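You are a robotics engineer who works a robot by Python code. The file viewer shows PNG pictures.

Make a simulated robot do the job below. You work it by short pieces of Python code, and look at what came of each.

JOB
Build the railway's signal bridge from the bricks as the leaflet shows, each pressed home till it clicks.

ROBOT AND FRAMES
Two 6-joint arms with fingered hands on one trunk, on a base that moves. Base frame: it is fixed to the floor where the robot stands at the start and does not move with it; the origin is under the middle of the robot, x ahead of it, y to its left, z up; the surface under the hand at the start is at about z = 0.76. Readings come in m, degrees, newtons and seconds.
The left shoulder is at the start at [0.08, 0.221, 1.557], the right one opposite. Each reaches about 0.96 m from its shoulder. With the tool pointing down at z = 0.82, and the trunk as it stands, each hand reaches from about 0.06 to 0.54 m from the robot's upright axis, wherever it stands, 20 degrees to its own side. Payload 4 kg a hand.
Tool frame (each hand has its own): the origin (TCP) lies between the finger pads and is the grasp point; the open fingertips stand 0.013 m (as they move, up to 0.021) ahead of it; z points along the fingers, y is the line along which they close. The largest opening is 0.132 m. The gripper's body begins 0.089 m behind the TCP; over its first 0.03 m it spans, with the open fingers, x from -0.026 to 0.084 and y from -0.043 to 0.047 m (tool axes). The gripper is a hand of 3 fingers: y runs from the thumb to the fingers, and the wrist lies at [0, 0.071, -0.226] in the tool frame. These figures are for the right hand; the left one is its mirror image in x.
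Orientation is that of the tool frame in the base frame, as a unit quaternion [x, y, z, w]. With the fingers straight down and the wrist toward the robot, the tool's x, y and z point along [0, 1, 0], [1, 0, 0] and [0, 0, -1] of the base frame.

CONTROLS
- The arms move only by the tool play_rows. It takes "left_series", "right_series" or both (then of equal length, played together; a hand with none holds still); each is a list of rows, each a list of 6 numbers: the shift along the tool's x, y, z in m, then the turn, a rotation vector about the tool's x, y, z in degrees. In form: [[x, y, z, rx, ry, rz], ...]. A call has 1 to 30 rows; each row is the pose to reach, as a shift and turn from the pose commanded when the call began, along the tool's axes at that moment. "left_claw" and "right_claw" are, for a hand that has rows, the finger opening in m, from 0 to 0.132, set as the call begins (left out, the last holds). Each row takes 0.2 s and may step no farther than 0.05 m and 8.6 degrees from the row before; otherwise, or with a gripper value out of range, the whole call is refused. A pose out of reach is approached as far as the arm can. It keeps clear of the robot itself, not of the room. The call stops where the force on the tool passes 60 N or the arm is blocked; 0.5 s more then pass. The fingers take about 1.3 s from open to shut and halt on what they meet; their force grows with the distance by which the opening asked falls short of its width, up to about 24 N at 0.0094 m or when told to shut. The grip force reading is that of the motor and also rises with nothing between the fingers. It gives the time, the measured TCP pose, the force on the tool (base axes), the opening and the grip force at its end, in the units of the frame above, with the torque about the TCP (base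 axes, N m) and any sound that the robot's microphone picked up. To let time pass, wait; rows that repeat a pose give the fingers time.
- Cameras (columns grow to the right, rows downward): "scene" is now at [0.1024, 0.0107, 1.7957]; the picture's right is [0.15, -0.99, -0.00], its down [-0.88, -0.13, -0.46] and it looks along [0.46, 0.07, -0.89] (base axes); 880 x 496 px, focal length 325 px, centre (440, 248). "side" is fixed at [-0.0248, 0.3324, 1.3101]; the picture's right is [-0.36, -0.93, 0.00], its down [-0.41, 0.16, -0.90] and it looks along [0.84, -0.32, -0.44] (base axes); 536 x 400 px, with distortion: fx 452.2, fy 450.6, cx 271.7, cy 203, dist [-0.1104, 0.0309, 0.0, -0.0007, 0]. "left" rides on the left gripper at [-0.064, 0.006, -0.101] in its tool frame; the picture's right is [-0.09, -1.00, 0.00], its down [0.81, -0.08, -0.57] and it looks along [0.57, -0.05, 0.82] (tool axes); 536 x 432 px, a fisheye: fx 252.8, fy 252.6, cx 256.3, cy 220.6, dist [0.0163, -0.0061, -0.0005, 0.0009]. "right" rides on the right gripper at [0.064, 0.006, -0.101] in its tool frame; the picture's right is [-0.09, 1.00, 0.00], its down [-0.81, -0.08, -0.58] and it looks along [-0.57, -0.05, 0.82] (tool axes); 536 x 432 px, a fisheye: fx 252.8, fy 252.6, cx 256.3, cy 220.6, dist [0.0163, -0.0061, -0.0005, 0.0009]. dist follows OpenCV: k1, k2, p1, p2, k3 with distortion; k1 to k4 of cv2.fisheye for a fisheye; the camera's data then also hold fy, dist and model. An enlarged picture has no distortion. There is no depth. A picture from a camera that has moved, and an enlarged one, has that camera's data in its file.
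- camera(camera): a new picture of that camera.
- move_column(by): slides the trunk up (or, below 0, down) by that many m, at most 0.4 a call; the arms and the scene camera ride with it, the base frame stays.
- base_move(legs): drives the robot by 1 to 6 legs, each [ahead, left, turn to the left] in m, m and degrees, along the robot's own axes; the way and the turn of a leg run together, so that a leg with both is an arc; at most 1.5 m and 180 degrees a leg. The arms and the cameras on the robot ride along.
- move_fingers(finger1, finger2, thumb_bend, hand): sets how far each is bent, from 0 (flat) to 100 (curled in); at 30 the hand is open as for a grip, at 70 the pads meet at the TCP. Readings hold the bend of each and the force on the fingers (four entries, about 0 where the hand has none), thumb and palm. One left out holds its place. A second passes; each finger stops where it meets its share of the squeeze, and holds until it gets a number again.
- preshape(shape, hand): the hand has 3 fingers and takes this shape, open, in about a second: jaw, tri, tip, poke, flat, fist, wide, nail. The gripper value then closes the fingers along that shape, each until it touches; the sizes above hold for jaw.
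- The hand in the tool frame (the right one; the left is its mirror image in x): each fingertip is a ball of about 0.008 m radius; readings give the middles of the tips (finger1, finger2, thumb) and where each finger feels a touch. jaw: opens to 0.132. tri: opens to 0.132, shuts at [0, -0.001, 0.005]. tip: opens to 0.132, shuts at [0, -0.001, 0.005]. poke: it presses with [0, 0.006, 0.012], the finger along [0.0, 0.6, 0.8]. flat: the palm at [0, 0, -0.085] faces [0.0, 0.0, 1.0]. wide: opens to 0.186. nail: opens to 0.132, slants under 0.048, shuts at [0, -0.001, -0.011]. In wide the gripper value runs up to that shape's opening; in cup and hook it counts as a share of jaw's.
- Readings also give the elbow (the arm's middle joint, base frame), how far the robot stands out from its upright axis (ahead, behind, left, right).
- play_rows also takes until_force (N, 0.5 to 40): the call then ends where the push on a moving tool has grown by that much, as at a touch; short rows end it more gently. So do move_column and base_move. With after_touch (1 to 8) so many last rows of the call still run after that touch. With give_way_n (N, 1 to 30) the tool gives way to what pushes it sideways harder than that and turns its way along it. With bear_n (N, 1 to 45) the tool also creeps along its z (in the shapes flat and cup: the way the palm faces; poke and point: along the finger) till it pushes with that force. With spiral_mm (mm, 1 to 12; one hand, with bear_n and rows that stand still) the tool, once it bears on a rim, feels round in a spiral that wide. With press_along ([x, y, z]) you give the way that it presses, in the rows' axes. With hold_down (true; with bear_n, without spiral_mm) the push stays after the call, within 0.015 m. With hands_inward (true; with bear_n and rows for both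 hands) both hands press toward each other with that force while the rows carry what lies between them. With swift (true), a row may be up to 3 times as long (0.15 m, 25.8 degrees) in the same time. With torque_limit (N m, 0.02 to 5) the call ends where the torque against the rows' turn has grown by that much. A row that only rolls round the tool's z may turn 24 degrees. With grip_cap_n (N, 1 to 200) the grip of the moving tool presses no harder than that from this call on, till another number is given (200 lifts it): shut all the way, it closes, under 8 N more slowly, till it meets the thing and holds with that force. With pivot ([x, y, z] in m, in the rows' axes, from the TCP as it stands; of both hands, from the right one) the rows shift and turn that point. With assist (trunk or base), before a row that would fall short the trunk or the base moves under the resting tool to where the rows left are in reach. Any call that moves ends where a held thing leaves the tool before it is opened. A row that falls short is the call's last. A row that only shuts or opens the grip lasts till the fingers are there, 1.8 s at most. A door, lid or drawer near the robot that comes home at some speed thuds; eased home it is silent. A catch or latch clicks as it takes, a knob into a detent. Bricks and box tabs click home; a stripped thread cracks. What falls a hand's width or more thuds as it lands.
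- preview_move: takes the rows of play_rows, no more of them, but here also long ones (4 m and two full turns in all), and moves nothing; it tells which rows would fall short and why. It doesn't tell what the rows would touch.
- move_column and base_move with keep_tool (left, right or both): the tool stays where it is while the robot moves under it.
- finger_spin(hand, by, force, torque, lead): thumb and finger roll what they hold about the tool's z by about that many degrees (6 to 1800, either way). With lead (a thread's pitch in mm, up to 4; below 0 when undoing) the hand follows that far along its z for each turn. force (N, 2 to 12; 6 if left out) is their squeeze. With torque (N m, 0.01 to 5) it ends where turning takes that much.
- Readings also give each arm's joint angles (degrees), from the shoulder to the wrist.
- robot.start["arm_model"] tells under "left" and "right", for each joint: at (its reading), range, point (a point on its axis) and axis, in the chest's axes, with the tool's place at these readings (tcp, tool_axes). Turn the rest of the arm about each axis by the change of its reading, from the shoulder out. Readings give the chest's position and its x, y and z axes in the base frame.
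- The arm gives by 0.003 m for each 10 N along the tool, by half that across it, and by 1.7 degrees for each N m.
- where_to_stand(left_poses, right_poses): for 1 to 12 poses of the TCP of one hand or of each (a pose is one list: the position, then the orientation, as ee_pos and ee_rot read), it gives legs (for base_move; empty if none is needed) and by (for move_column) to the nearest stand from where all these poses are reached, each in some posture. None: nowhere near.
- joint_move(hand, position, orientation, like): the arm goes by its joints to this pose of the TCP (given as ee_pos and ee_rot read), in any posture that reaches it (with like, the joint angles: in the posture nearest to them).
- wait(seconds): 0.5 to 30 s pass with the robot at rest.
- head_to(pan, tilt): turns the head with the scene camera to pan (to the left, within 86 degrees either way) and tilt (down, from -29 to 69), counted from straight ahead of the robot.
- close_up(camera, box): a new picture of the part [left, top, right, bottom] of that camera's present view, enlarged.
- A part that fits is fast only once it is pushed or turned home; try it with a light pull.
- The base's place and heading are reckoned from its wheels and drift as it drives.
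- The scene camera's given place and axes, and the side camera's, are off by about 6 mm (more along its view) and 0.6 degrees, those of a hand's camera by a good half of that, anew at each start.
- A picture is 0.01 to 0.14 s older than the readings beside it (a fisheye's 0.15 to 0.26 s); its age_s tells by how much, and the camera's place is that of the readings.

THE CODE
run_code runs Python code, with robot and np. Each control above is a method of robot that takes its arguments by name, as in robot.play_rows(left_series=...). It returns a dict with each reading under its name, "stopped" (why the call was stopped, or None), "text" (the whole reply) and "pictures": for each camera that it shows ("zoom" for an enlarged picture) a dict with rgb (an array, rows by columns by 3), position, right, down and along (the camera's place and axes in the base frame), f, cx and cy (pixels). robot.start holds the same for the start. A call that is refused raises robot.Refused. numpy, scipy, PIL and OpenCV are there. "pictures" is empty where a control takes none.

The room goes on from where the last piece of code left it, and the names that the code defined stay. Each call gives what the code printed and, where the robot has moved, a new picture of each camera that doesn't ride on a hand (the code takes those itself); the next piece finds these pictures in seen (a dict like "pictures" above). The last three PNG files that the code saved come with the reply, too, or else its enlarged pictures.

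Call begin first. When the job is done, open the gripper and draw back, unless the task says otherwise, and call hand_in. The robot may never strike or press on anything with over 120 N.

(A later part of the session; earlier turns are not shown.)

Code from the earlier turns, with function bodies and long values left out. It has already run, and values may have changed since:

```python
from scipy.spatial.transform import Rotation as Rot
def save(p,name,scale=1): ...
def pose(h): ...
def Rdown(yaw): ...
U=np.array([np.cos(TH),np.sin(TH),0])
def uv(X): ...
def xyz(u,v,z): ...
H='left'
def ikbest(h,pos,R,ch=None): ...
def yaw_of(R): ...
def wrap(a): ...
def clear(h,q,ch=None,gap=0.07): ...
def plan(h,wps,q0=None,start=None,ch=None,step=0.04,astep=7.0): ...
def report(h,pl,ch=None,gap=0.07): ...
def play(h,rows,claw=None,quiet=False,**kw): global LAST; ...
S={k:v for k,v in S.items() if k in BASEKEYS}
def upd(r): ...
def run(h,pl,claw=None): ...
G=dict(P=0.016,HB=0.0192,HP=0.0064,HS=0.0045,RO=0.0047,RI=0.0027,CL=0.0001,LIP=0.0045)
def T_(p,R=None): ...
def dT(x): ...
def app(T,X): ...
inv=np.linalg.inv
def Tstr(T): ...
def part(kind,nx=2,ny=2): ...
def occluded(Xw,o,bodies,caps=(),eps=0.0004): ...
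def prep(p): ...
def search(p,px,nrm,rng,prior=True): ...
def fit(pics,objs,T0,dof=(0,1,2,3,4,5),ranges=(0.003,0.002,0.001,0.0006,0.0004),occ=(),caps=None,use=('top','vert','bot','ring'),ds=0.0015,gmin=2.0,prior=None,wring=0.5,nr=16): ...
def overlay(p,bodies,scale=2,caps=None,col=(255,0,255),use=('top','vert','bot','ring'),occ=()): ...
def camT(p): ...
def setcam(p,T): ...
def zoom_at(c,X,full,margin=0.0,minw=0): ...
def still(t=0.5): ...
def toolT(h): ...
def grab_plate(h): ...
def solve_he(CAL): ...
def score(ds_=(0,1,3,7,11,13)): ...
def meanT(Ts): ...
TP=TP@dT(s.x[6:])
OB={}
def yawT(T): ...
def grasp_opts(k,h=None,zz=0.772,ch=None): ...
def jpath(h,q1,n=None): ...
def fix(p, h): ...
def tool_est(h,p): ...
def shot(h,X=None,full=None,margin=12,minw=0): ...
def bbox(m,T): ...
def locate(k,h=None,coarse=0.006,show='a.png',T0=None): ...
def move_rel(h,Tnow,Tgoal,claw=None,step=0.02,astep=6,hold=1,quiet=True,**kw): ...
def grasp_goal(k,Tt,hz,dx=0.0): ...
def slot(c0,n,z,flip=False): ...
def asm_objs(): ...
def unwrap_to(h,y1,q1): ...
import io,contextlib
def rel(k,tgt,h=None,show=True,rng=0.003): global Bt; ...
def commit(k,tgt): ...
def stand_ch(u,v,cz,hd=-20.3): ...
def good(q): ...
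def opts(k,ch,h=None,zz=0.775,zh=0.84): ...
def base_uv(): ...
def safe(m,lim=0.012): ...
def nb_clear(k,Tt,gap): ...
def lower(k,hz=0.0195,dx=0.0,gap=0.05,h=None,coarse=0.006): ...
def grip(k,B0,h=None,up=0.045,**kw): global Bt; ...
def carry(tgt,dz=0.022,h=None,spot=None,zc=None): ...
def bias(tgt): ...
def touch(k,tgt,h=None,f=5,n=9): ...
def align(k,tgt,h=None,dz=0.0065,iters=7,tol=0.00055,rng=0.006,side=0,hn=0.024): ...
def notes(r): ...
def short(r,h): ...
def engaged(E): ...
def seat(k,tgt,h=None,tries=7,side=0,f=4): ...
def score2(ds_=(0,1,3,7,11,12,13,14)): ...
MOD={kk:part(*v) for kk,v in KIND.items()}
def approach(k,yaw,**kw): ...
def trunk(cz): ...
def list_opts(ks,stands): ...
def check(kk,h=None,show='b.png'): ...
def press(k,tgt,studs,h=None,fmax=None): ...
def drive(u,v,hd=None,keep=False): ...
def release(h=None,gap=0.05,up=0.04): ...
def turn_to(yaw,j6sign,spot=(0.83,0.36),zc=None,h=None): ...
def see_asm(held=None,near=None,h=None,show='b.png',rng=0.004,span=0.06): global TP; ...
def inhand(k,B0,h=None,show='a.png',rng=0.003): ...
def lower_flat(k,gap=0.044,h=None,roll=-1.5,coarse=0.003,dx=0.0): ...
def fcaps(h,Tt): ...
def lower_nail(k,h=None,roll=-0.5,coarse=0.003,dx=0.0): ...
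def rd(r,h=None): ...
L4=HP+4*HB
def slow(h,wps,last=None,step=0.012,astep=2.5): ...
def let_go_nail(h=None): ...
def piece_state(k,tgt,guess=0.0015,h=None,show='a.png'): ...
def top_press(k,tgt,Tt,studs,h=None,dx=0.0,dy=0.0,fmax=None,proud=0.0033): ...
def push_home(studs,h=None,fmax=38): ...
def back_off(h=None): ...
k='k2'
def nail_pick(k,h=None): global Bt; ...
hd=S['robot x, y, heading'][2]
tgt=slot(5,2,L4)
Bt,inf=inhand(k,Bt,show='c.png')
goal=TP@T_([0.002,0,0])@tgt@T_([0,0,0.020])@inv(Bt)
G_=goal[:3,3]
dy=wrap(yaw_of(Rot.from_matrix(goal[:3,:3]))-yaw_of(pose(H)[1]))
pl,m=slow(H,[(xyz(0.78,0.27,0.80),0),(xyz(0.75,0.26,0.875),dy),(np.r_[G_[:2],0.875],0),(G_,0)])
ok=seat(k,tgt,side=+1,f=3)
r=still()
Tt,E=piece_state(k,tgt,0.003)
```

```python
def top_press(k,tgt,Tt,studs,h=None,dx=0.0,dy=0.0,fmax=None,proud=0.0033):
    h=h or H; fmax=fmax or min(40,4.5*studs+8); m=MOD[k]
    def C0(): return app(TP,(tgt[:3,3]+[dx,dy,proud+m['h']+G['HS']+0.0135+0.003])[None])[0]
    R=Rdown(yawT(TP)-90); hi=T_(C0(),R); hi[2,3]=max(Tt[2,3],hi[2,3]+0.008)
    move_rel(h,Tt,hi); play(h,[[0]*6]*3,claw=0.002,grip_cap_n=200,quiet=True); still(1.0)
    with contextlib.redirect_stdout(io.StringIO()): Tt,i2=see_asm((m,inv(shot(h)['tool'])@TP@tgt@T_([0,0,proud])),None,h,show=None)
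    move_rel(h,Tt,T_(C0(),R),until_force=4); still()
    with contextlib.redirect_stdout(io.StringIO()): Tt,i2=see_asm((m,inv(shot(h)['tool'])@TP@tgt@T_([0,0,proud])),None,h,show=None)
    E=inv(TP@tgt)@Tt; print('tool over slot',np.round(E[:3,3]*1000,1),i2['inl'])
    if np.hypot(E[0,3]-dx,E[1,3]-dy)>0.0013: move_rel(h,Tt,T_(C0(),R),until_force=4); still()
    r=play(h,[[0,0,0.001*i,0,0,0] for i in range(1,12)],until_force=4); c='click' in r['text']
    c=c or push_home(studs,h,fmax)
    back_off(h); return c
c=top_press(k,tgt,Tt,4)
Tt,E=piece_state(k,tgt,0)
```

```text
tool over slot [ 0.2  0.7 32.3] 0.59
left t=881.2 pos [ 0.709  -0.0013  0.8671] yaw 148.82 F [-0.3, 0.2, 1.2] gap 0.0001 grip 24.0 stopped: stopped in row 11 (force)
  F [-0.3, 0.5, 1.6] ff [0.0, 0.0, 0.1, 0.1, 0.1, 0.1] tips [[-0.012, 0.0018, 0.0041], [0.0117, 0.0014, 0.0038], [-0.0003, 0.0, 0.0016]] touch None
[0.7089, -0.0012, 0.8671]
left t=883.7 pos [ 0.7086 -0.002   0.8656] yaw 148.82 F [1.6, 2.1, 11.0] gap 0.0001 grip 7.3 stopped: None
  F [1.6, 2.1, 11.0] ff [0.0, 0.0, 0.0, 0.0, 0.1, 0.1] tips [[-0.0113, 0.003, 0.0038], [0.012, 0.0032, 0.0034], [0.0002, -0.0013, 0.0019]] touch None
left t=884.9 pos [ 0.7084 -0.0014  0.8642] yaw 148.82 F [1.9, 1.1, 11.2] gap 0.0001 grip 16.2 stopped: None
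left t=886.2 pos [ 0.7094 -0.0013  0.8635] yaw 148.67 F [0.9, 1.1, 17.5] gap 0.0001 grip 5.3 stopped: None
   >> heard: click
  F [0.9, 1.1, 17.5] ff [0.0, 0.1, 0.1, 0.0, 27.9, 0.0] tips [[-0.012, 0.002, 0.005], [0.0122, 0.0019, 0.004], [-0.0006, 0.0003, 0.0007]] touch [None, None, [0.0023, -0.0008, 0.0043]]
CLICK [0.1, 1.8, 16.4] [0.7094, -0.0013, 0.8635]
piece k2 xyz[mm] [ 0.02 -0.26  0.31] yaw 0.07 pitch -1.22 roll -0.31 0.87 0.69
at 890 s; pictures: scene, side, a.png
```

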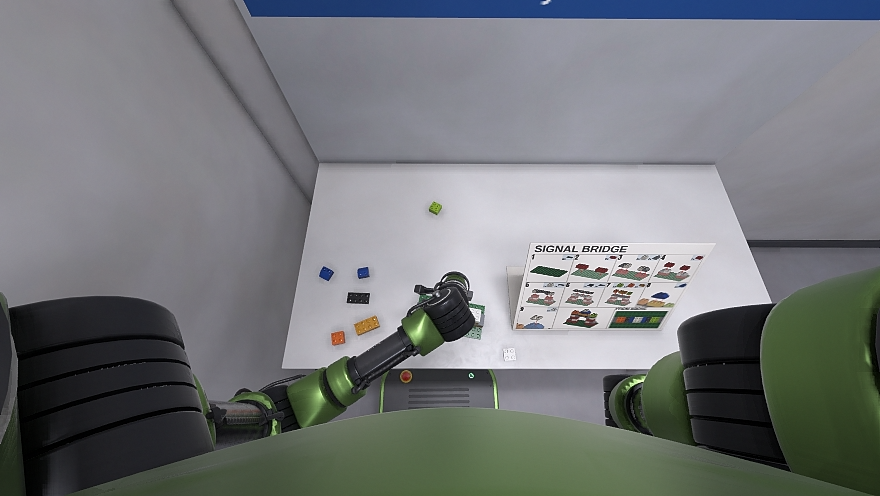

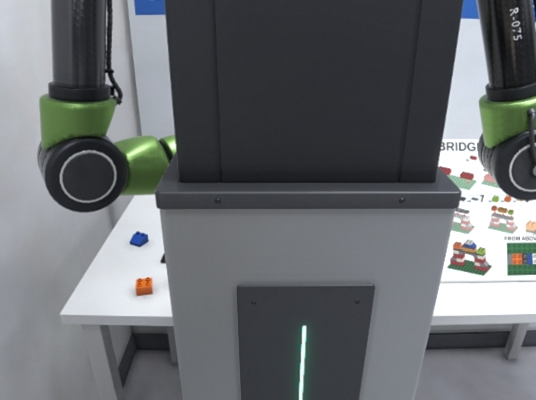

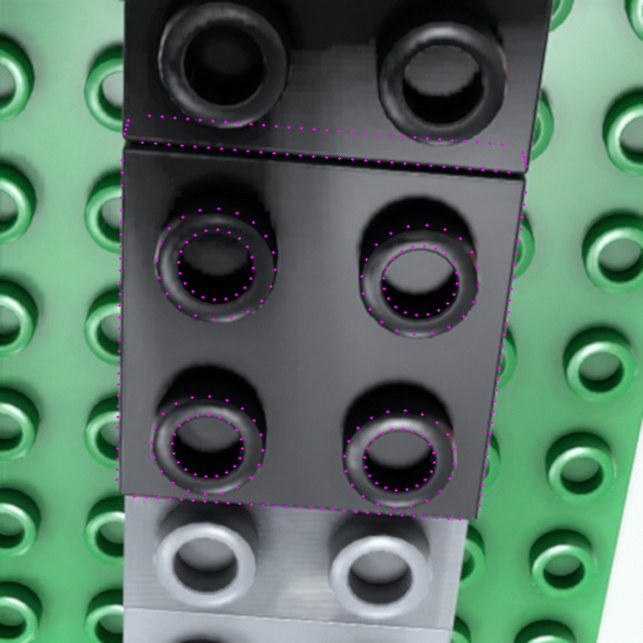

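```python
commit(k,tgt)
k='k4a'
for st in [(0.37,0.28,1.47),(0.37,0.36,1.47),(0.33,0.36,1.50),(0.30,0.36,1.52),(0.27,0.28,1.557),(0.30,0.37,1.557),(0.27,0.37,1.50),(0.22,0.37,1.50),(0.30,0.15,1.45),(0.37,0.15,1.43)]:
    ch=stand_ch(*st,hd); T=OB[k]
    print(st,[(y,[np.round(q).astype(int).tolist() for q in ikbest(H,[T[0,3],T[1,3],0.765],Rdown(y),ch)]) for y in (158,-22)])
print(robot.start['arm_model']['left'])
```

```text
(0.37, 0.28, 1.47) [(158, [[6, -25, 0, 100, 9, -36, 167]]), (-22, [])]
(0.37, 0.36, 1.47) [(158, [[-17, -24, 0, 99, -15, -38, -156]]), (-22, [])]
(0.33, 0.36, 1.5) [(158, [[-15, -16, 0, 89, -14, -34, -159]]), (-22, [[-10, 5, 0, 67, 5, -112, 8]])]
(0.3, 0.36, 1.52) [(158, [[-13, -11, 0, 80, -13, -31, -160]]), (-22, [[-9, 12, 0, 54, 5, -106, 7]])]
(0.27, 0.28, 1.557) [(158, [[3, -4, 0, 66, 9, -23, 167]]), (-22, [[1, 28, 0, 21, -2, -89, -3]])]
(0.3, 0.37, 1.557) [(158, [[-15, -7, 0, 70, -20, -25, -152]]), (-22, [[-11, 18, 0, 37, 5, -96, 7]])]
(0.27, 0.37, 1.5) [(158, [[-14, -8, 0, 81, -13, -35, -161]]), (-22, [[-10, 16, 0, 52, 5, -108, 8]])]
(0.22, 0.37, 1.5) [(158, [[-12, 0, 0, 73, -11, -34, -163]]), (-22, [[-9, 29, 0, 31, 5, -100, 6]])]
(0.3, 0.15, 1.45) [(158, [[29, -9, 0, 92, 26, -49, 138]]), (-22, [])]
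(0.37, 0.15, 1.43) [(158, [[37, -19, 0, 103, 29, -55, 130]]), (-22, [])]
{'at': [0.0, 38.76, 0.0, 37.35, 0.0, -115.92, 0.0], 'range': [[-107.0, 107.0], [-66.0, 124.0], [0.0, 0.0], [2.0, 147.0], [-164.0, 164.0], [-115.0, 115.0], [-172.0, 172.0]], 'point': [[0.0741, 0.2202, 0.1041], [0.0745, 0.2203, 0.0005], [0.1452, 0.2203, -0.087], [0.3398, 0.2204, -0.2672], [0.4371, 0.2204, -0.33], [0.6631, 0.2204, -0.385], [0.6185, 0.2205, -0.439]], 'axis': [[-0.0035, -0.0004, 1.0], [0.0001, -1.0, -0.0004], [0.0, 0.0, 0.0], [0.0001, -1.0, -0.0004], [-0.9716, -0.0001, 0.2366], [0.0001, -1.0, -0.0003], [0.6376, -0.0002, 0.7704]], 'slides': [False, False, False, False, False, False, False], 'tcp': [0.5939, 0.2205, -0.6111], 'tool_axes': [[-0.0001, 1.0, 0.0004], [1.0, 0.0001, 0.0068], [0.0068, 0.0004, -1.0]]}
at 890 s; pictures: none, as the robot has not moved
```

```python
p0,R=pose(H)
pl=plan(H,[(np.r_[p0[:2],0.905],0),(xyz(0.73,0.40,0.905),0)]); m=report(H,pl,gap=0.05); assert safe(m); run(H,pl); still()
drive(0.32,0.36,keep=True)
upd(robot.preshape(shape='nail',hand=H)); play(H,[[0]*6]*3,claw=0.042); still()
pl=approach(k,158,zh=0.82,zc=0.88)
run(H,pl); still(); print(S['left_joint angles'])
T,z,inf=locate(k,coarse=0.008)
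save(shot(H)['rgb'],'b.png')
```

```text
plan n=6 tilt 0 dqmax 9 end err 0.0000 q [-23, -22, 0, 122, -8, -61, -168] {'leaf': (0.151, 'wrist'), 'wall': (0.212, 'upper'), 'back': (0.405, 'finger'), 'struct': (0.035, 'finger'), 'table': (0.13, 'finger')}
left t=891.7 pos [0.8257 0.1127 0.9018] yaw 148.67 F [0.9, 0.5, 0.2] gap 0.0499 grip 0.0 stopped: None
base [0.3241 0.3598] -19.5 None hand [0.7304 0.4035 0.902 ]
left t=898.4 pos [0.8264 0.1149 0.9019] yaw 148.67 F [0.0, 0.0, -0.4] gap 0.0417 grip 0.0 stopped: None
plan n=7 tilt 0 dqmax 6 end err 0.0000 q [-14, -19, 0, 106, -10, -47, -165] {'leaf': (0.272, 'wrist'), 'wall': (0.17, 'upper'), 'back': (0.404, 'finger'), 'struct': (0.056, 'finger'), 'table': (0.045, 'finger')}
dyaw 9 safe True
left t=901.0 pos [0.8492 0.2357 0.8204] yaw 157.98 F [-0.5, -0.7, 1.0] gap 0.0417 grip 0.1 stopped: None
[-14.3, -19.9, 0.0, 106.3, -10.5, -47.4, -163.6]
locate k4a xyz[mm] [848.25 231.09 762.32] yaw -112.75 pitch 0.00 roll 0.00 inl 0.96 rms 0.09 | in tool xyz[mm] [ 5.02 -0.4  58.83] yaw 0.82 pitch 0.12 roll -179.96
at 901 s; pictures: scene, side, a.png, b.png
```

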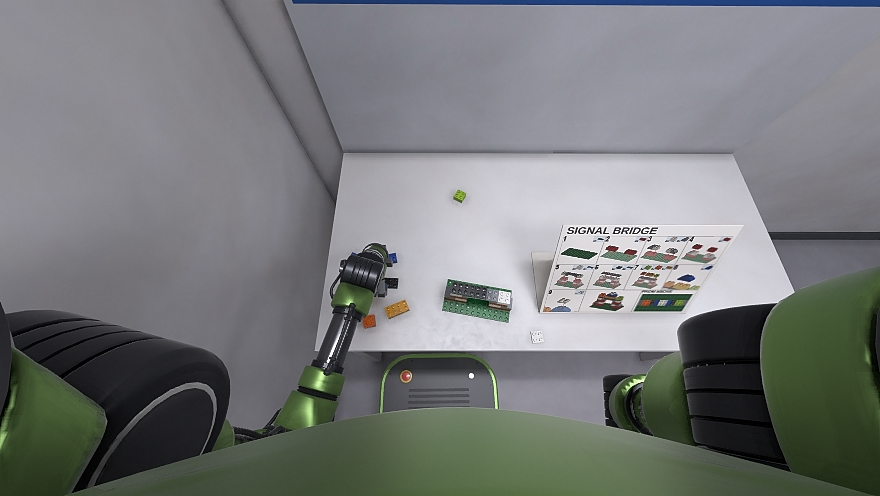

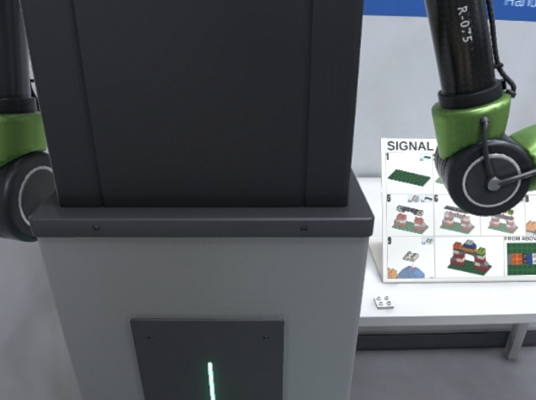

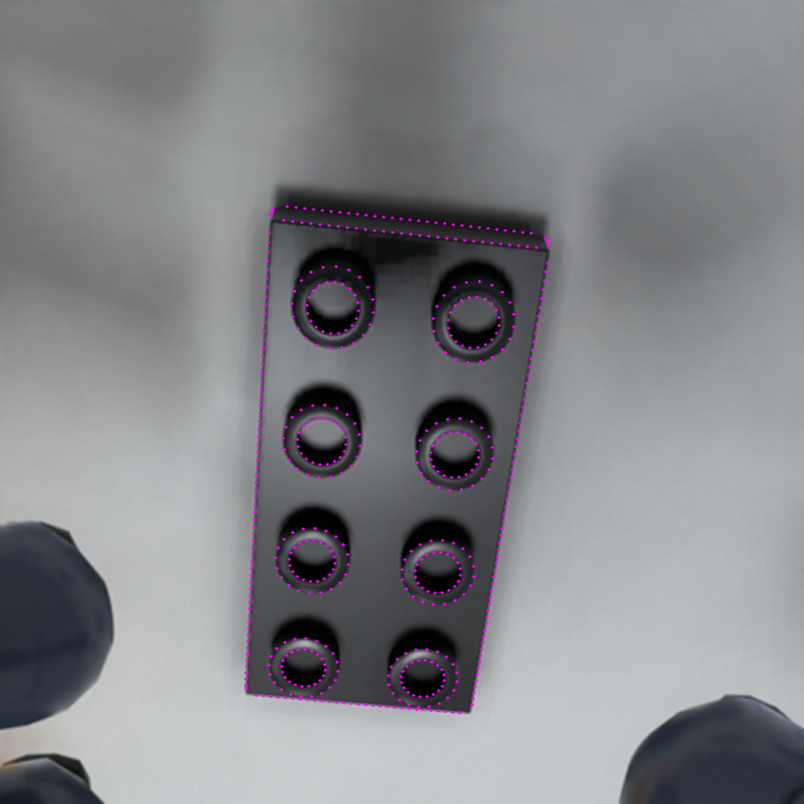

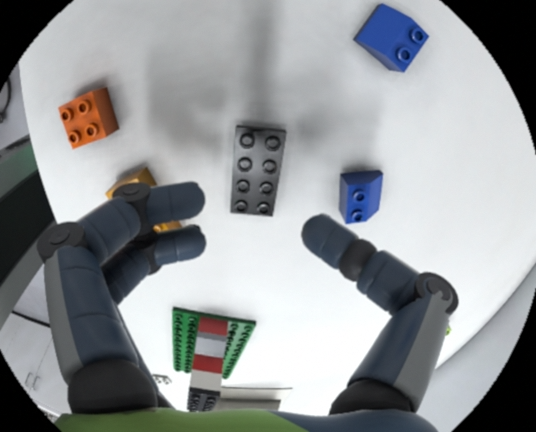

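```python
import cv2
Kc=np.array([[252.8,0,256.3],[0,252.6,220.6],[0,0,1]]); Dc=np.array([0.0163,-0.0061,-0.0005,0.0009])
Rc=np.array([[-0.09,-1.0,0],[0.81,-0.08,-0.57],[0.57,-0.05,0.82]]).T; pc=np.array([-0.064,0.006,-0.101])
for nm,px,x0 in [('tip',(320,232),0),('j1',(356,260),0),('j2',(436,295),-0.008),('f tip',(186,202),-0.012),('f j1',(133,200),-0.016),('f j2',(62,240),-0.02)]:
    n=cv2.fisheye.undistortPoints(np.array([[px]],float),Kc,Dc)[0,0]; d=Rc@np.r_[n,1]; t=(x0-pc[0])/d[0]; print(nm,np.round(pc+t*d,4))
for kk in ['bsb','bsa','orange']:
    T_old=OB[kk].copy(); T2,_,inf=locate(kk,coarse=0.008,show=None)
    if inf['inl']<0.7: OB[kk]=T_old
g=grasp_goal(k,z['tool'],0.003)
for kk in ['bsb','yellow']:
    V=app(inv(g)@OB[kk],MOD[kk]['V']); print(kk,np.round(np.unique(np.round(V,3),axis=0)[:16],3).tolist())
```

```text
tip [ 0.     -0.0281 -0.014 ]
j1 [ 0.     -0.0403 -0.0313]
j2 [-0.008  -0.0626 -0.0575]
f tip [-0.012   0.0295 -0.017 ]
f j1 [-0.016   0.0488 -0.0245]
f j2 [-0.02    0.06   -0.0551]
locate bsb xyz[mm] [918.   196.8  763.91] yaw -8.65 pitch 0.00 roll 0.00 inl 0.85 rms 0.113 | in tool xyz[mm] [ 10.78 -77.91  57.17] yaw -103.28 pitch 0.01 roll 179.88
locate bsa xyz[mm] [953.01 301.67 761.6 ] yaw 133.05 pitch 0.00 roll 0.00 inl 0.83 rms 0.109 | in tool xyz[mm] [-99.57 -71.21  59.71] yaw 115.02 pitch -0.08 roll -179.91
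locate orange xyz[mm] [754.94 311.23 762.01] yaw -98.03 pitch 0.00 roll 0.00 inl 0.89 rms 0.086 | in tool xyz[mm] [-34.46 116.09  59.29] yaw -13.91 pitch 0.12 roll -179.99
bsb [[-0.015, -0.09, -0.005], [-0.015, -0.09, 0.001], [-0.011, -0.074, -0.018], [-0.007, -0.059, -0.018], [-0.007, -0.059, 0.001], [0.016, -0.097, -0.005], [0.016, -0.097, 0.001], [0.02, -0.082, -0.018], [0.024, -0.067, -0.018], [0.024, -0.067, 0.001]]
yellow [[-0.005, 0.082, -0.014], [-0.005, 0.082, 0.005], [0.009, 0.11, -0.014], [0.009, 0.11, 0.005], [0.052, 0.054, -0.014], [0.052, 0.054, 0.005], [0.066, 0.082, -0.014], [0.066, 0.082, 0.005]]
at 901 s; pictures: 1808_zoom.png, 1810_zoom.png, 1812_zoom.png
```

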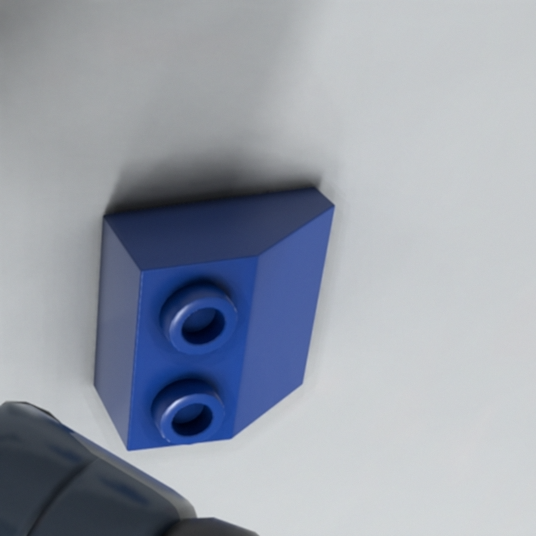

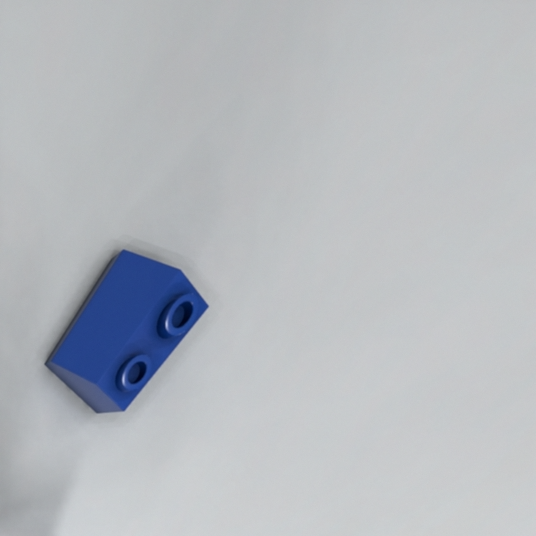

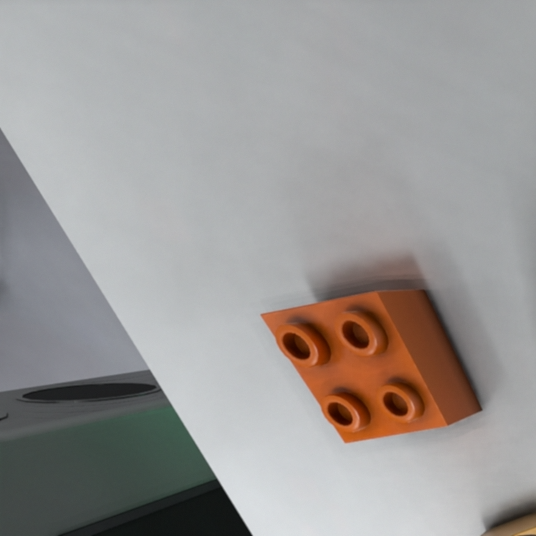

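```python
B0=lower_nail(k,roll=1.0)
print(Tstr(B0),S['left_joint angles'])
```

```text
locate k4a xyz[mm] [848.29 231.08 762.45] yaw -112.74 pitch 0.00 roll 0.00 inl 0.96 rms 0.088 | in tool xyz[mm] [ 5.02 -0.44 58.7 ] yaw 0.81 pitch 0.12 roll -179.96
locate k4a xyz[mm] [848.5  231.14 761.68] yaw -112.70 pitch 0.00 roll 0.00 inl 0.93 rms 0.079 | in tool xyz[mm] [ 1.26  0.3  13.19] yaw -0.21 pitch 0.19 roll 179.17
locate k4a xyz[mm] [848.69 231.25 761.19] yaw -112.74 pitch 0.00 roll 0.00 inl 0.93 rms 0.085 | in tool xyz[mm] [ 0.73 -0.5   3.75] yaw -0.19 pitch -0.22 roll 178.64
left t=906.5 pos [0.8483 0.2305 0.7582] yaw 157.00 F [-0.7, -0.2, 4.6] gap 0.0415 grip 0.1 stopped: None
[-0.7, 0.2, 4.2] [1.5, 0.7, 0.0, 0.0, 1.9, 0.0] [[-0.0126, 0.0289, -0.0118], [0.0115, 0.0289, -0.0107], [0.0, -0.0298, -0.012]] [[-0.0129, 0.025, -0.0021], [0.0103, 0.0252, -0.0023], [-0.0018, -0.0302, -0.0011]]
locate k4a xyz[mm] [847.68 231.51 760.55] yaw -112.78 pitch 0.00 roll 0.00 inl 0.94 rms 0.081 | in tool xyz[mm] [ 0.54 -0.36 -3.24] yaw -0.19 pitch -0.20 roll 178.63
xyz[mm] [ 0.54 -0.36 -3.24] yaw -0.19 pitch -0.20 roll 178.63 [-15.0, -17.9, 0.0, 93.7, -13.0, -35.6, -160.4]
at 907 s; pictures: scene, side, a.png, b.png
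```

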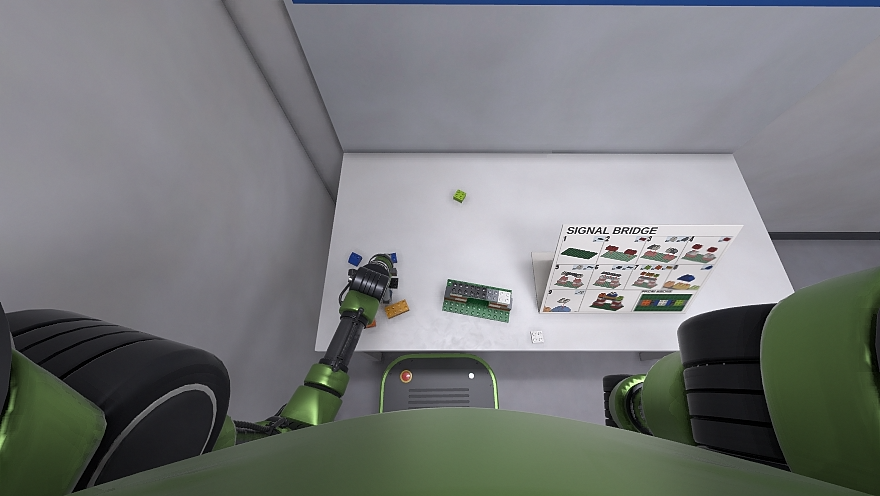

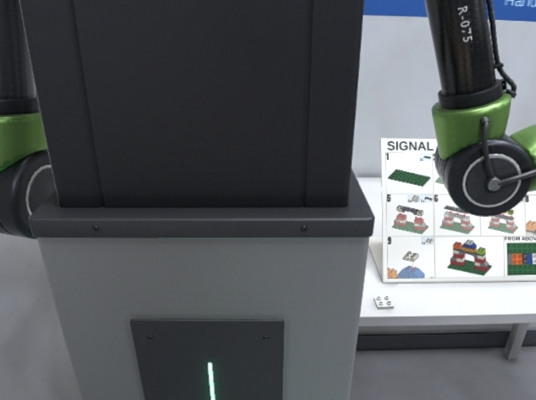

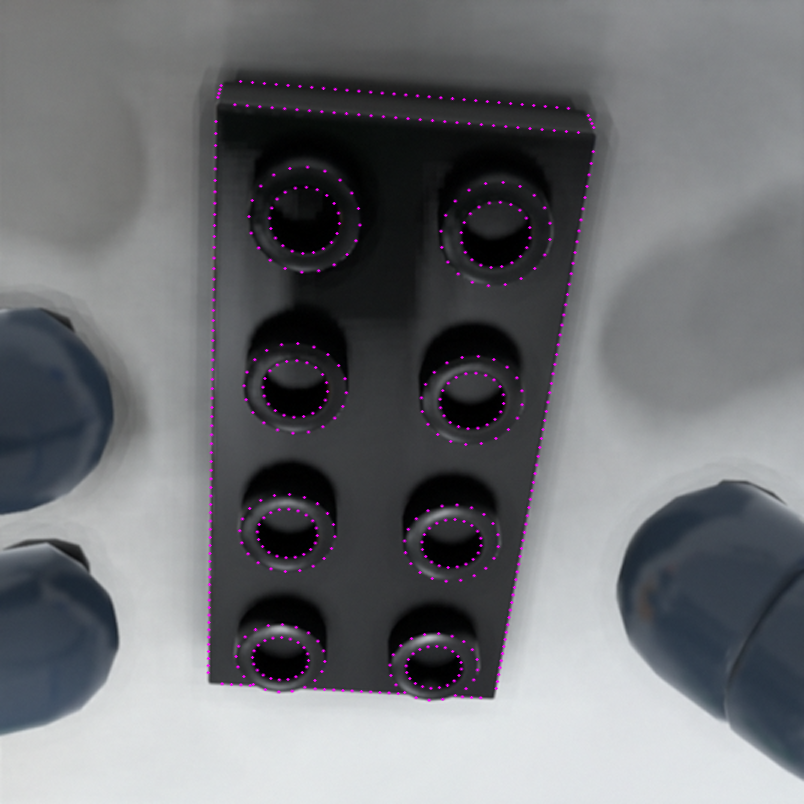

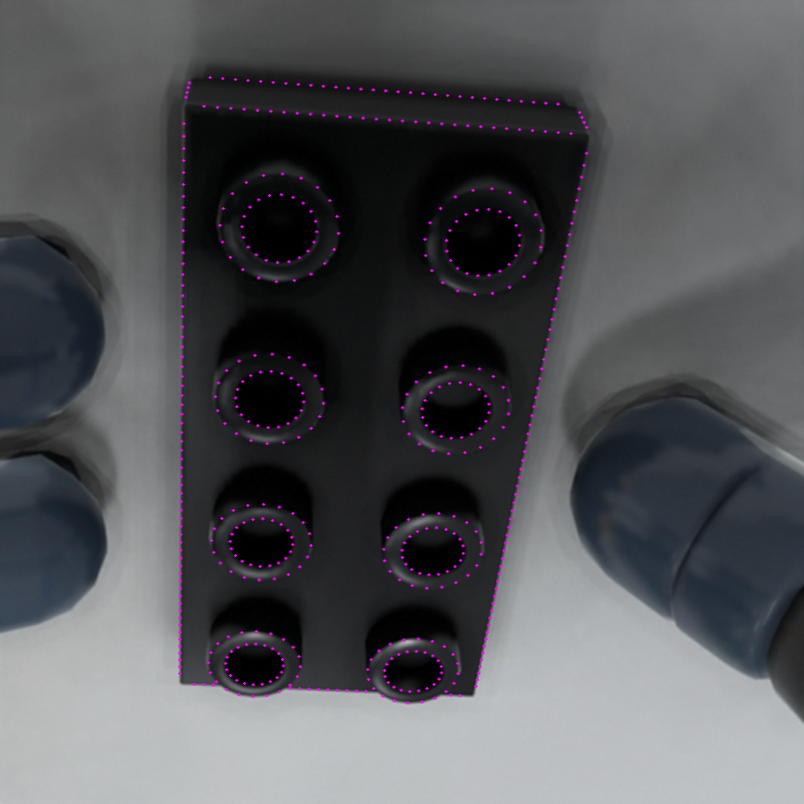

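```python
nail_pick(k)
```

```text
left t=908.1 pos [0.8484 0.2323 0.7585] yaw 157.00 F [0.5, 0.2, 1.4] gap 0.0373 grip 0.0 stopped: stopped in row 2 (left hand): the held thing left the tool; the commanded pose is now the measured one
  F [-0.3, 0.0, 7.1] ff [3.3, 1.3, 0.0, 0.0, 2.1, 0.1] tips [[-0.0117, 0.027, -0.0113], [0.0121, 0.0269, -0.0108], [0.0001, -0.0285, -0.0113]] touch [[-0.0132, 0.0225, -0.0023], [0.0104, 0.022, -0.0024], [-0.0013, -0.0275, -0.0014]]
locate k4a xyz[mm] [846.32 232.76 762.26] yaw -112.62 pitch 0.00 roll 0.00 inl 0.65 rms 0.103 | in tool xyz[mm] [-1.12  0.7  -3.2 ] yaw -0.20 pitch -0.16 roll 178.46
left t=912.8 pos [0.8479 0.2302 0.7575] yaw 157.00 F [1.0, 0.3, 7.2] gap 0.0276 grip 5.7 stopped: None
  F [-1.0, 0.4, 6.1] ff [3.4, 3.1, 0.1, 0.1, 6.7, 0.1] tips [[-0.012, 0.0206, -0.0105], [0.0116, 0.0204, -0.0111], [0.0003, -0.0218, -0.0132]] touch [[-0.0116, 0.0171, -0.0069], [0.0114, 0.0157, -0.008], [0.0009, -0.0177, -0.0066]]
shut xyz[mm] [ 0.7  -0.44 -4.33] yaw 0.42 pitch 0.02 roll 178.25 0.94
left t=914.2 pos [0.8462 0.2317 0.7616] yaw 157.00 F [-0.4, -0.8, 0.9] gap 0.024 grip 5.0 stopped: None
  F [0.5, -0.6, 0.7] ff [1.5, 1.3, 0.0, 0.1, 2.8, 0.0] tips [[-0.0119, 0.0186, -0.0113], [0.0108, 0.0186, -0.0103], [0.0002, -0.0201, -0.0129]] touch [[-0.0118, 0.0141, -0.0035], [0.0114, 0.0132, -0.0038], [0.0002, -0.0183, -0.0035]]
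in hand xyz[mm] [ 0.95 -1.31  0.47] yaw 0.42 pitch 0.11 roll 177.94 inl 0.93 rms 0.093 sd [0.12 0.06 0.16 0.32 0.18 0.09]
left t=915.4 pos [0.8473 0.232  0.7672] yaw 157.00 F [-0.1, 0.6, -0.8] gap 0.0228 grip 4.9 stopped: None
  F [-0.4, -0.3, -0.1] ff [1.8, 1.6, 0.0, 0.0, 3.5, 0.0] tips [[-0.0118, 0.018, -0.0111], [0.0114, 0.018, -0.0113], [0.0002, -0.0201, -0.0129]] touch [[-0.0123, 0.0122, -0.0037], [0.0123, 0.0135, -0.0039], [-0.0003, -0.0182, -0.0023]]
in hand xyz[mm] [ 1.12 -1.84  0.84] yaw 0.43 pitch 0.23 roll 178.09 inl 0.94 rms 0.084 sd [0.11 0.06 0.15 0.32 0.18 0.08]
at 916 s; pictures: scene, side, a.png, c.png
```

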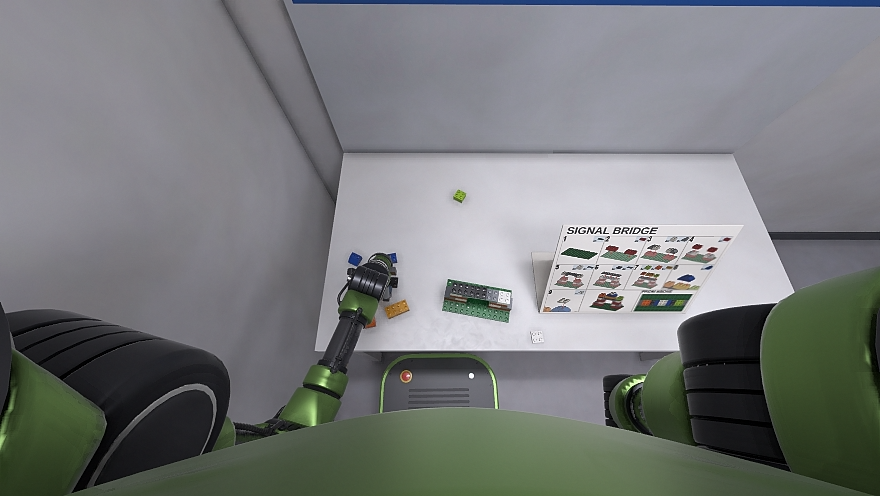

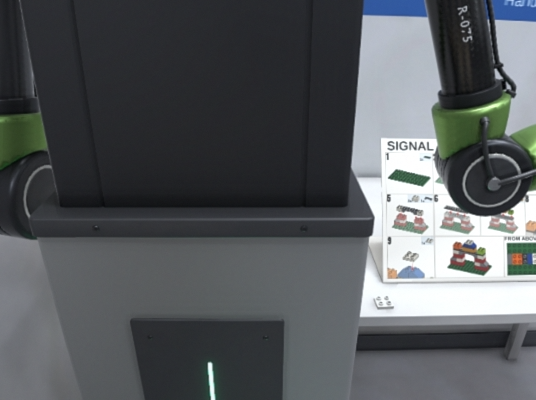

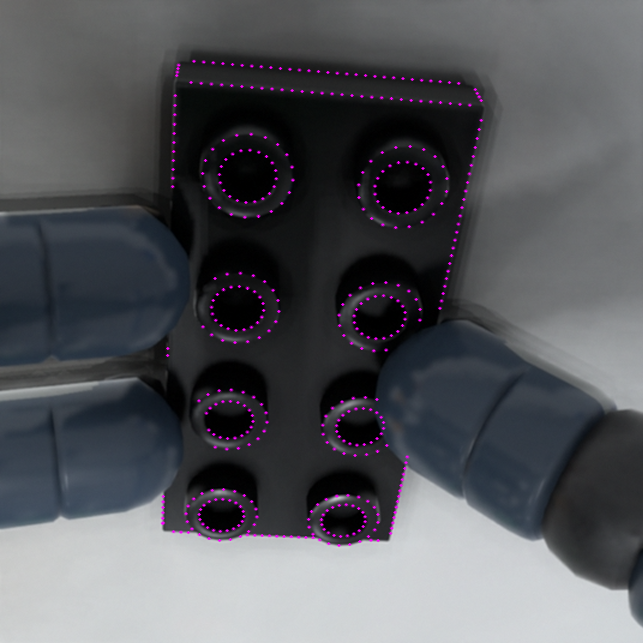

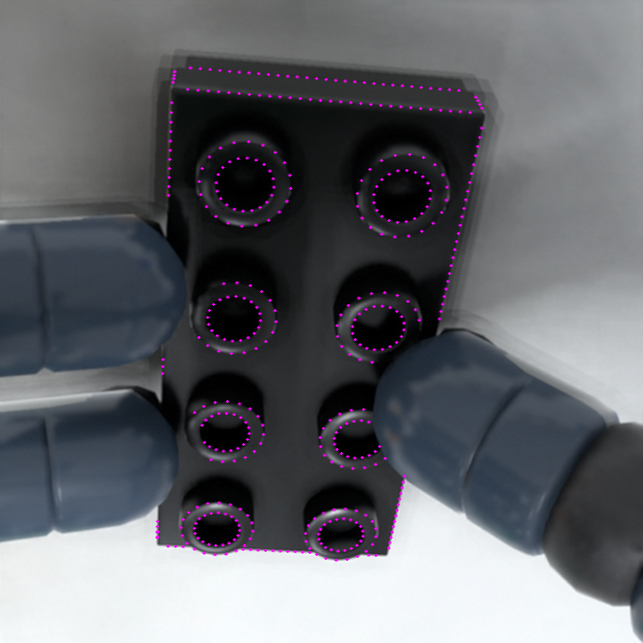

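```python
p0=pose(H)[0]
pl,m=slow(H,[(np.r_[p0[:2],0.797],0),(xyz(0.73,0.44,0.797),-4),(xyz(0.80,0.36,0.797),-4),(xyz(0.80,0.29,0.797),0)])
assert m['struct'][0]>0.02
run(H,pl); r=still(); rd(r)
Bt,inf=inhand(k,Bt,show=None)
drive(0.36,0.26,keep=True)
Bt,inf=inhand(k,Bt,show='c.png')
tgt=slot(7,4,L4)
goal=TP@T_([0.002,0,0])@tgt@T_([0,0,0.02])@inv(Bt)
qq=ikbest(H,goal[:3,3],Rdown(149)); print(Tstr(goal), [np.round(q).tolist() for q in qq],clear(H,qq[0],None,0.04))
```

```text
Traceback (most recent call last):
  File "code121", line 3, in <module>
    pl,m=slow(H,[(np.r_[p0[:2],0.797],0),(xyz(0.73,0.44,0.797),-4),(xyz(0.80,0.36,0.797),-4),(xyz(0.80,0.29,0.797),0)])
         ~~~~^^^^^^^^^^^^^^^^^^^^^^^^^^^^^^^^^^^^^^^^^^^^^^^^^^^^^^^^^^^^^^^^^^^^^^^^^^^^^^^^^^^^^^^^^^^^^^^^^^^^^^^^^^
  File "code90", line 4, in slow
    pl=plan(h,wps,step=step,astep=astep); m=report(h,pl,gap=0.06)
  File "code17", line 42, in plan
    q,e=ik(h,pp,Rr,q,ch,wo=0.04)
        ~~^^^^^^^^^^^^^^^^^^^^^^
  File "code16", line 27, in ik
    e=np.r_[pos-p,wo*cv2.Rodrigues(Rm@Rq.T)[0].ravel()]
      ~~~~~^^^^^^^^^^^^^^^^^^^^^^^^^^^^^^^^^^^^^^^^^^^^
ValueError: all the input arrays must have same number of dimensions, but the array at index 0 has 2 dimension(s) and the array at index 1 has 1 dimension(s)
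at 916 s; pictures: none, as the robot has not moved
```

```python
V=np.array([-U[1],U[0],0.0]); print(U,V,uv(TP[:3,3]),base_uv())
import dis,types
def gl(code):
    s={i.argval for i in dis.get_instructions(code) if i.opname in('LOAD_GLOBAL','LOAD_NAME')}
    for c_ in code.co_consts:
        if isinstance(c_,types.CodeType): s|=gl(c_)
    return s
used={}
for nm_,f_ in list(globals().items()):
    if isinstance(f_,types.FunctionType) and f_.__globals__ is globals():
        for g_ in gl(f_.__code__):
            if g_ in globals() and not callable(globals()[g_]) and not isinstance(globals()[g_],types.ModuleType): used.setdefault(g_,[]).append(nm_)
print({a:b[:3] for a,b in used.items()})
```

```text
[ 0.9336 -0.3584  0.    ] [0.3584 0.9336 0.    ] [0.6608 0.2539 0.7616] [0.3241 0.3598]
{'S': ['upd', 'pose', 'chest'], 'BASEKEYS': ['upd', 'notes', 'play'], 'robot': ['cam', 'zoom', 'play'], 'U': ['uv', 'xyz'], 'V': ['uv', 'xyz'], 'R0': ['Rdown'], 'AM': ['fk_chest', 'fkj'], 'HI': ['ik'], 'LO': ['ik'], 'TA': ['fkj'], 'PT': ['fkj'], 'AX': ['fkj'], 'LF': ['clear'], 'STRUCT': ['clear', 'carry', 'commit'], 'G': ['part', 'samples', 'occluded'], 'TP': ['grab_plate', 'solve_he', 'inhand'], 'BP': ['grab_plate', 'score'], 'CAL': ['score', 'score2'], 'OB': ['grasp_opts', 'locate', 'grasp_goal'], 'KIND': ['grasp_opts', 'grasp_goal', 'opts'], 'H': ['grasp_opts', 'locate', 'inhand'], 'DH': ['fix'], 'MN': ['tool_est', 'shot'], 'MOD': ['locate', 'inhand', 'rel'], 'ASM': ['asm_objs', 'commit', 'check'], 'Bt': ['align', 'carry', 'rel'], 'BIAS': ['bias']}
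at 916 s; pictures: none, as the robot has not moved
```

```python
p0=pose(H)[0]
pl,m=slow(H,[(np.r_[p0[:2],0.797],0),(xyz(0.73,0.44,0.797),-4),(xyz(0.80,0.36,0.797),-4),(xyz(0.80,0.29,0.797),0)])
assert m['struct'][0]>0.02
run(H,pl); r=still(); rd(r)
Bt,inf=inhand(k,Bt,show=None)
drive(0.36,0.26,keep=True)
Bt,inf=inhand(k,Bt,show='c.png')
tgt=slot(7,4,L4)
goal=TP@T_([0.002,0,0])@tgt@T_([0,0,0.02])@inv(Bt)
qq=ikbest(H,goal[:3,3],Rdown(149)); print(Tstr(goal), [np.round(q).tolist() for q in qq],clear(H,qq[0],None,0.04))
```

```text
plan n=25 tilt 0 dqmax 2 end err 0.0000 q [-41, 10, 0, 72, -25, -48, -139] {'leaf': (0.161, 'wrist'), 'wall': (0.173, 'upper'), 'back': (0.335, 'finger'), 'struct': (0.041, 'finger'), 'table': (0.002, 'finger')}
left t=921.4 pos [ 0.8514 -0.0167  0.7952] yaw 149.24 F [0.2, -0.5, -0.1] gap 0.0211 grip 5.7 stopped: None
  F [0.1, -0.2, -0.2] ff [1.8, 1.9, 0.0, 0.0, 3.7, 0.0] tips [[-0.0125, 0.019, -0.0103], [0.0114, 0.0185, -0.0099], [-0.0005, -0.0186, -0.013]] touch [[-0.0104, 0.014, -0.0031], [0.0111, 0.0139, -0.0035], [0.0008, -0.0182, -0.002]]
in hand xyz[mm] [ 1.   -1.19  1.44] yaw 0.39 pitch 0.18 roll 179.42 inl 0.94 rms 0.085 sd [0.11 0.06 0.15 0.32 0.18 0.08]
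base [0.3575 0.2611] -19.5 None hand [0.8009 0.291  0.7957]
in hand xyz[mm] [ 1.03 -1.41  1.23] yaw 0.39 pitch 0.26 roll 177.56 inl 0.95 rms 0.084 sd [0.1  0.06 0.15 0.31 0.18 0.08]
xyz[mm] [681.43 -41.12 865.89] yaw -120.68 pitch 0.31 roll -177.64 [[-61.0, -12.0, 0.0, 108.0, -31.0, -70.0, -126.0]] {'leaf': (0.105, 'wrist'), 'wall': (0.26, 'upper'), 'back': (0.484, 'finger'), 'struct': (0.002, 'finger'), 'table': (0.091, 'finger')}
at 925 s; pictures: scene, side, c.png
```

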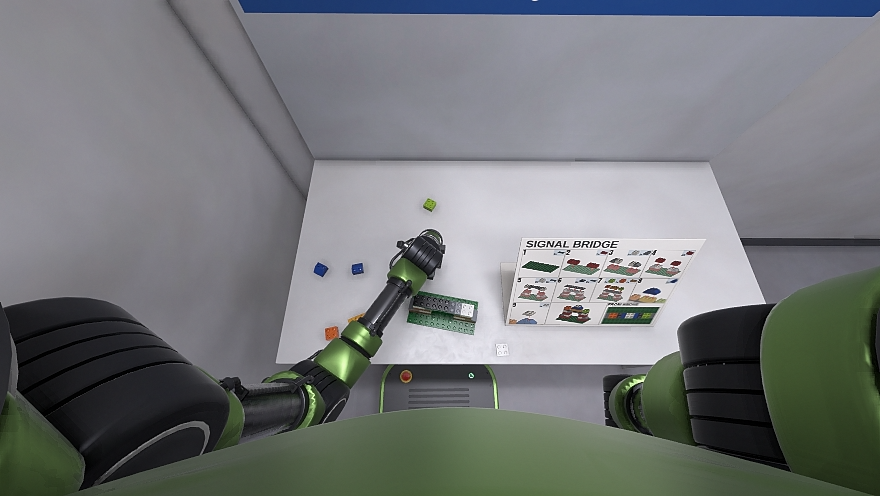

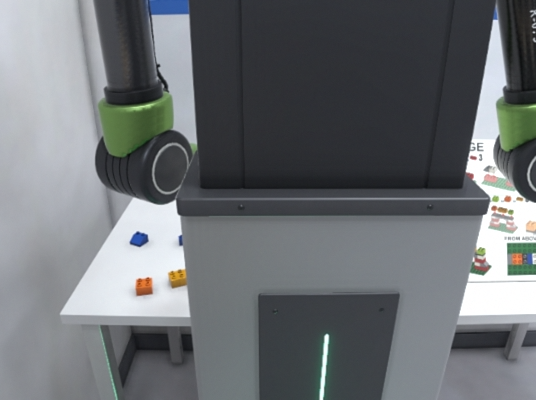

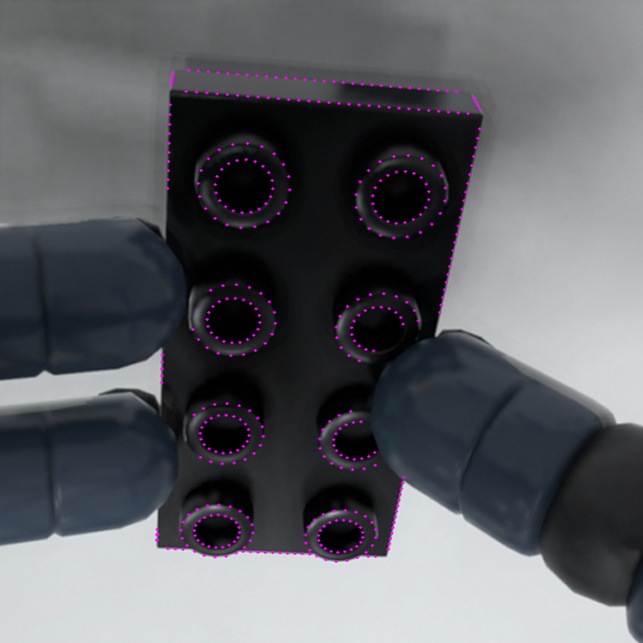

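```python
G_=goal[:3,3]
dy=wrap(yaw_of(Rot.from_matrix(goal[:3,:3]))-yaw_of(pose(H)[1]))
pl,m=slow(H,[(xyz(0.77,0.24,0.80),0),(xyz(0.74,0.22,0.876),dy),(np.r_[G_[:2],0.876],0),(G_,0)])
assert m['leaf'][0]>0.03
run(H,pl); r=still(); rd(r)
E=align(k,tgt,side=+1,tol=0.0007,hn=0.011,dz=0.0075)
```

```text
plan n=22 tilt 0 dqmax 2 end err 0.0000 q [-61, -12, 0, 107, -31, -70, -126] {'leaf': (0.088, 'wrist'), 'wall': (0.26, 'upper'), 'back': (0.34, 'finger'), 'struct': (0.006, 'finger'), 'table': (0.022, 'finger')}
left t=930.2 pos [ 0.6813 -0.0406  0.8656] yaw 149.34 F [0.9, -0.2, -0.1] gap 0.0211 grip 5.1 stopped: None
  F [0.5, 0.1, -0.1] ff [1.9, 1.9, 0.1, 0.0, 3.6, 0.1] tips [[-0.0117, 0.0188, -0.0098], [0.0116, 0.0186, -0.0099], [0.0, -0.0189, -0.0132]] touch [[-0.0121, 0.0143, -0.0027], [0.0116, 0.0138, -0.0017], [0.0006, -0.0171, -0.0023]]
held vs slot xyz[mm] [ 0.72 -1.85 18.89] yaw 0.04 pitch -0.62 roll 2.01 | in hand [ 1.12 -0.91  1.62] inl 0.93 0.67
held vs slot xyz[mm] [ 2.79  0.33 15.23] yaw 0.03 pitch 0.17 roll -0.09 | in hand [ 1.14 -0.91  1.61] inl 0.94 0.7
held vs slot xyz[mm] [ 1.97  0.18 11.27] yaw -0.03 pitch -0.12 roll -1.03 | in hand [ 1.15 -1.37  1.21] inl 0.94 0.71
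held vs slot xyz[mm] [0.45 0.01 8.23] yaw -0.01 pitch -0.37 roll 0.07 | in hand [ 1.19 -1.37  1.26] inl 0.91 0.67
at 934 s; pictures: scene, side, a.png, b.png
```

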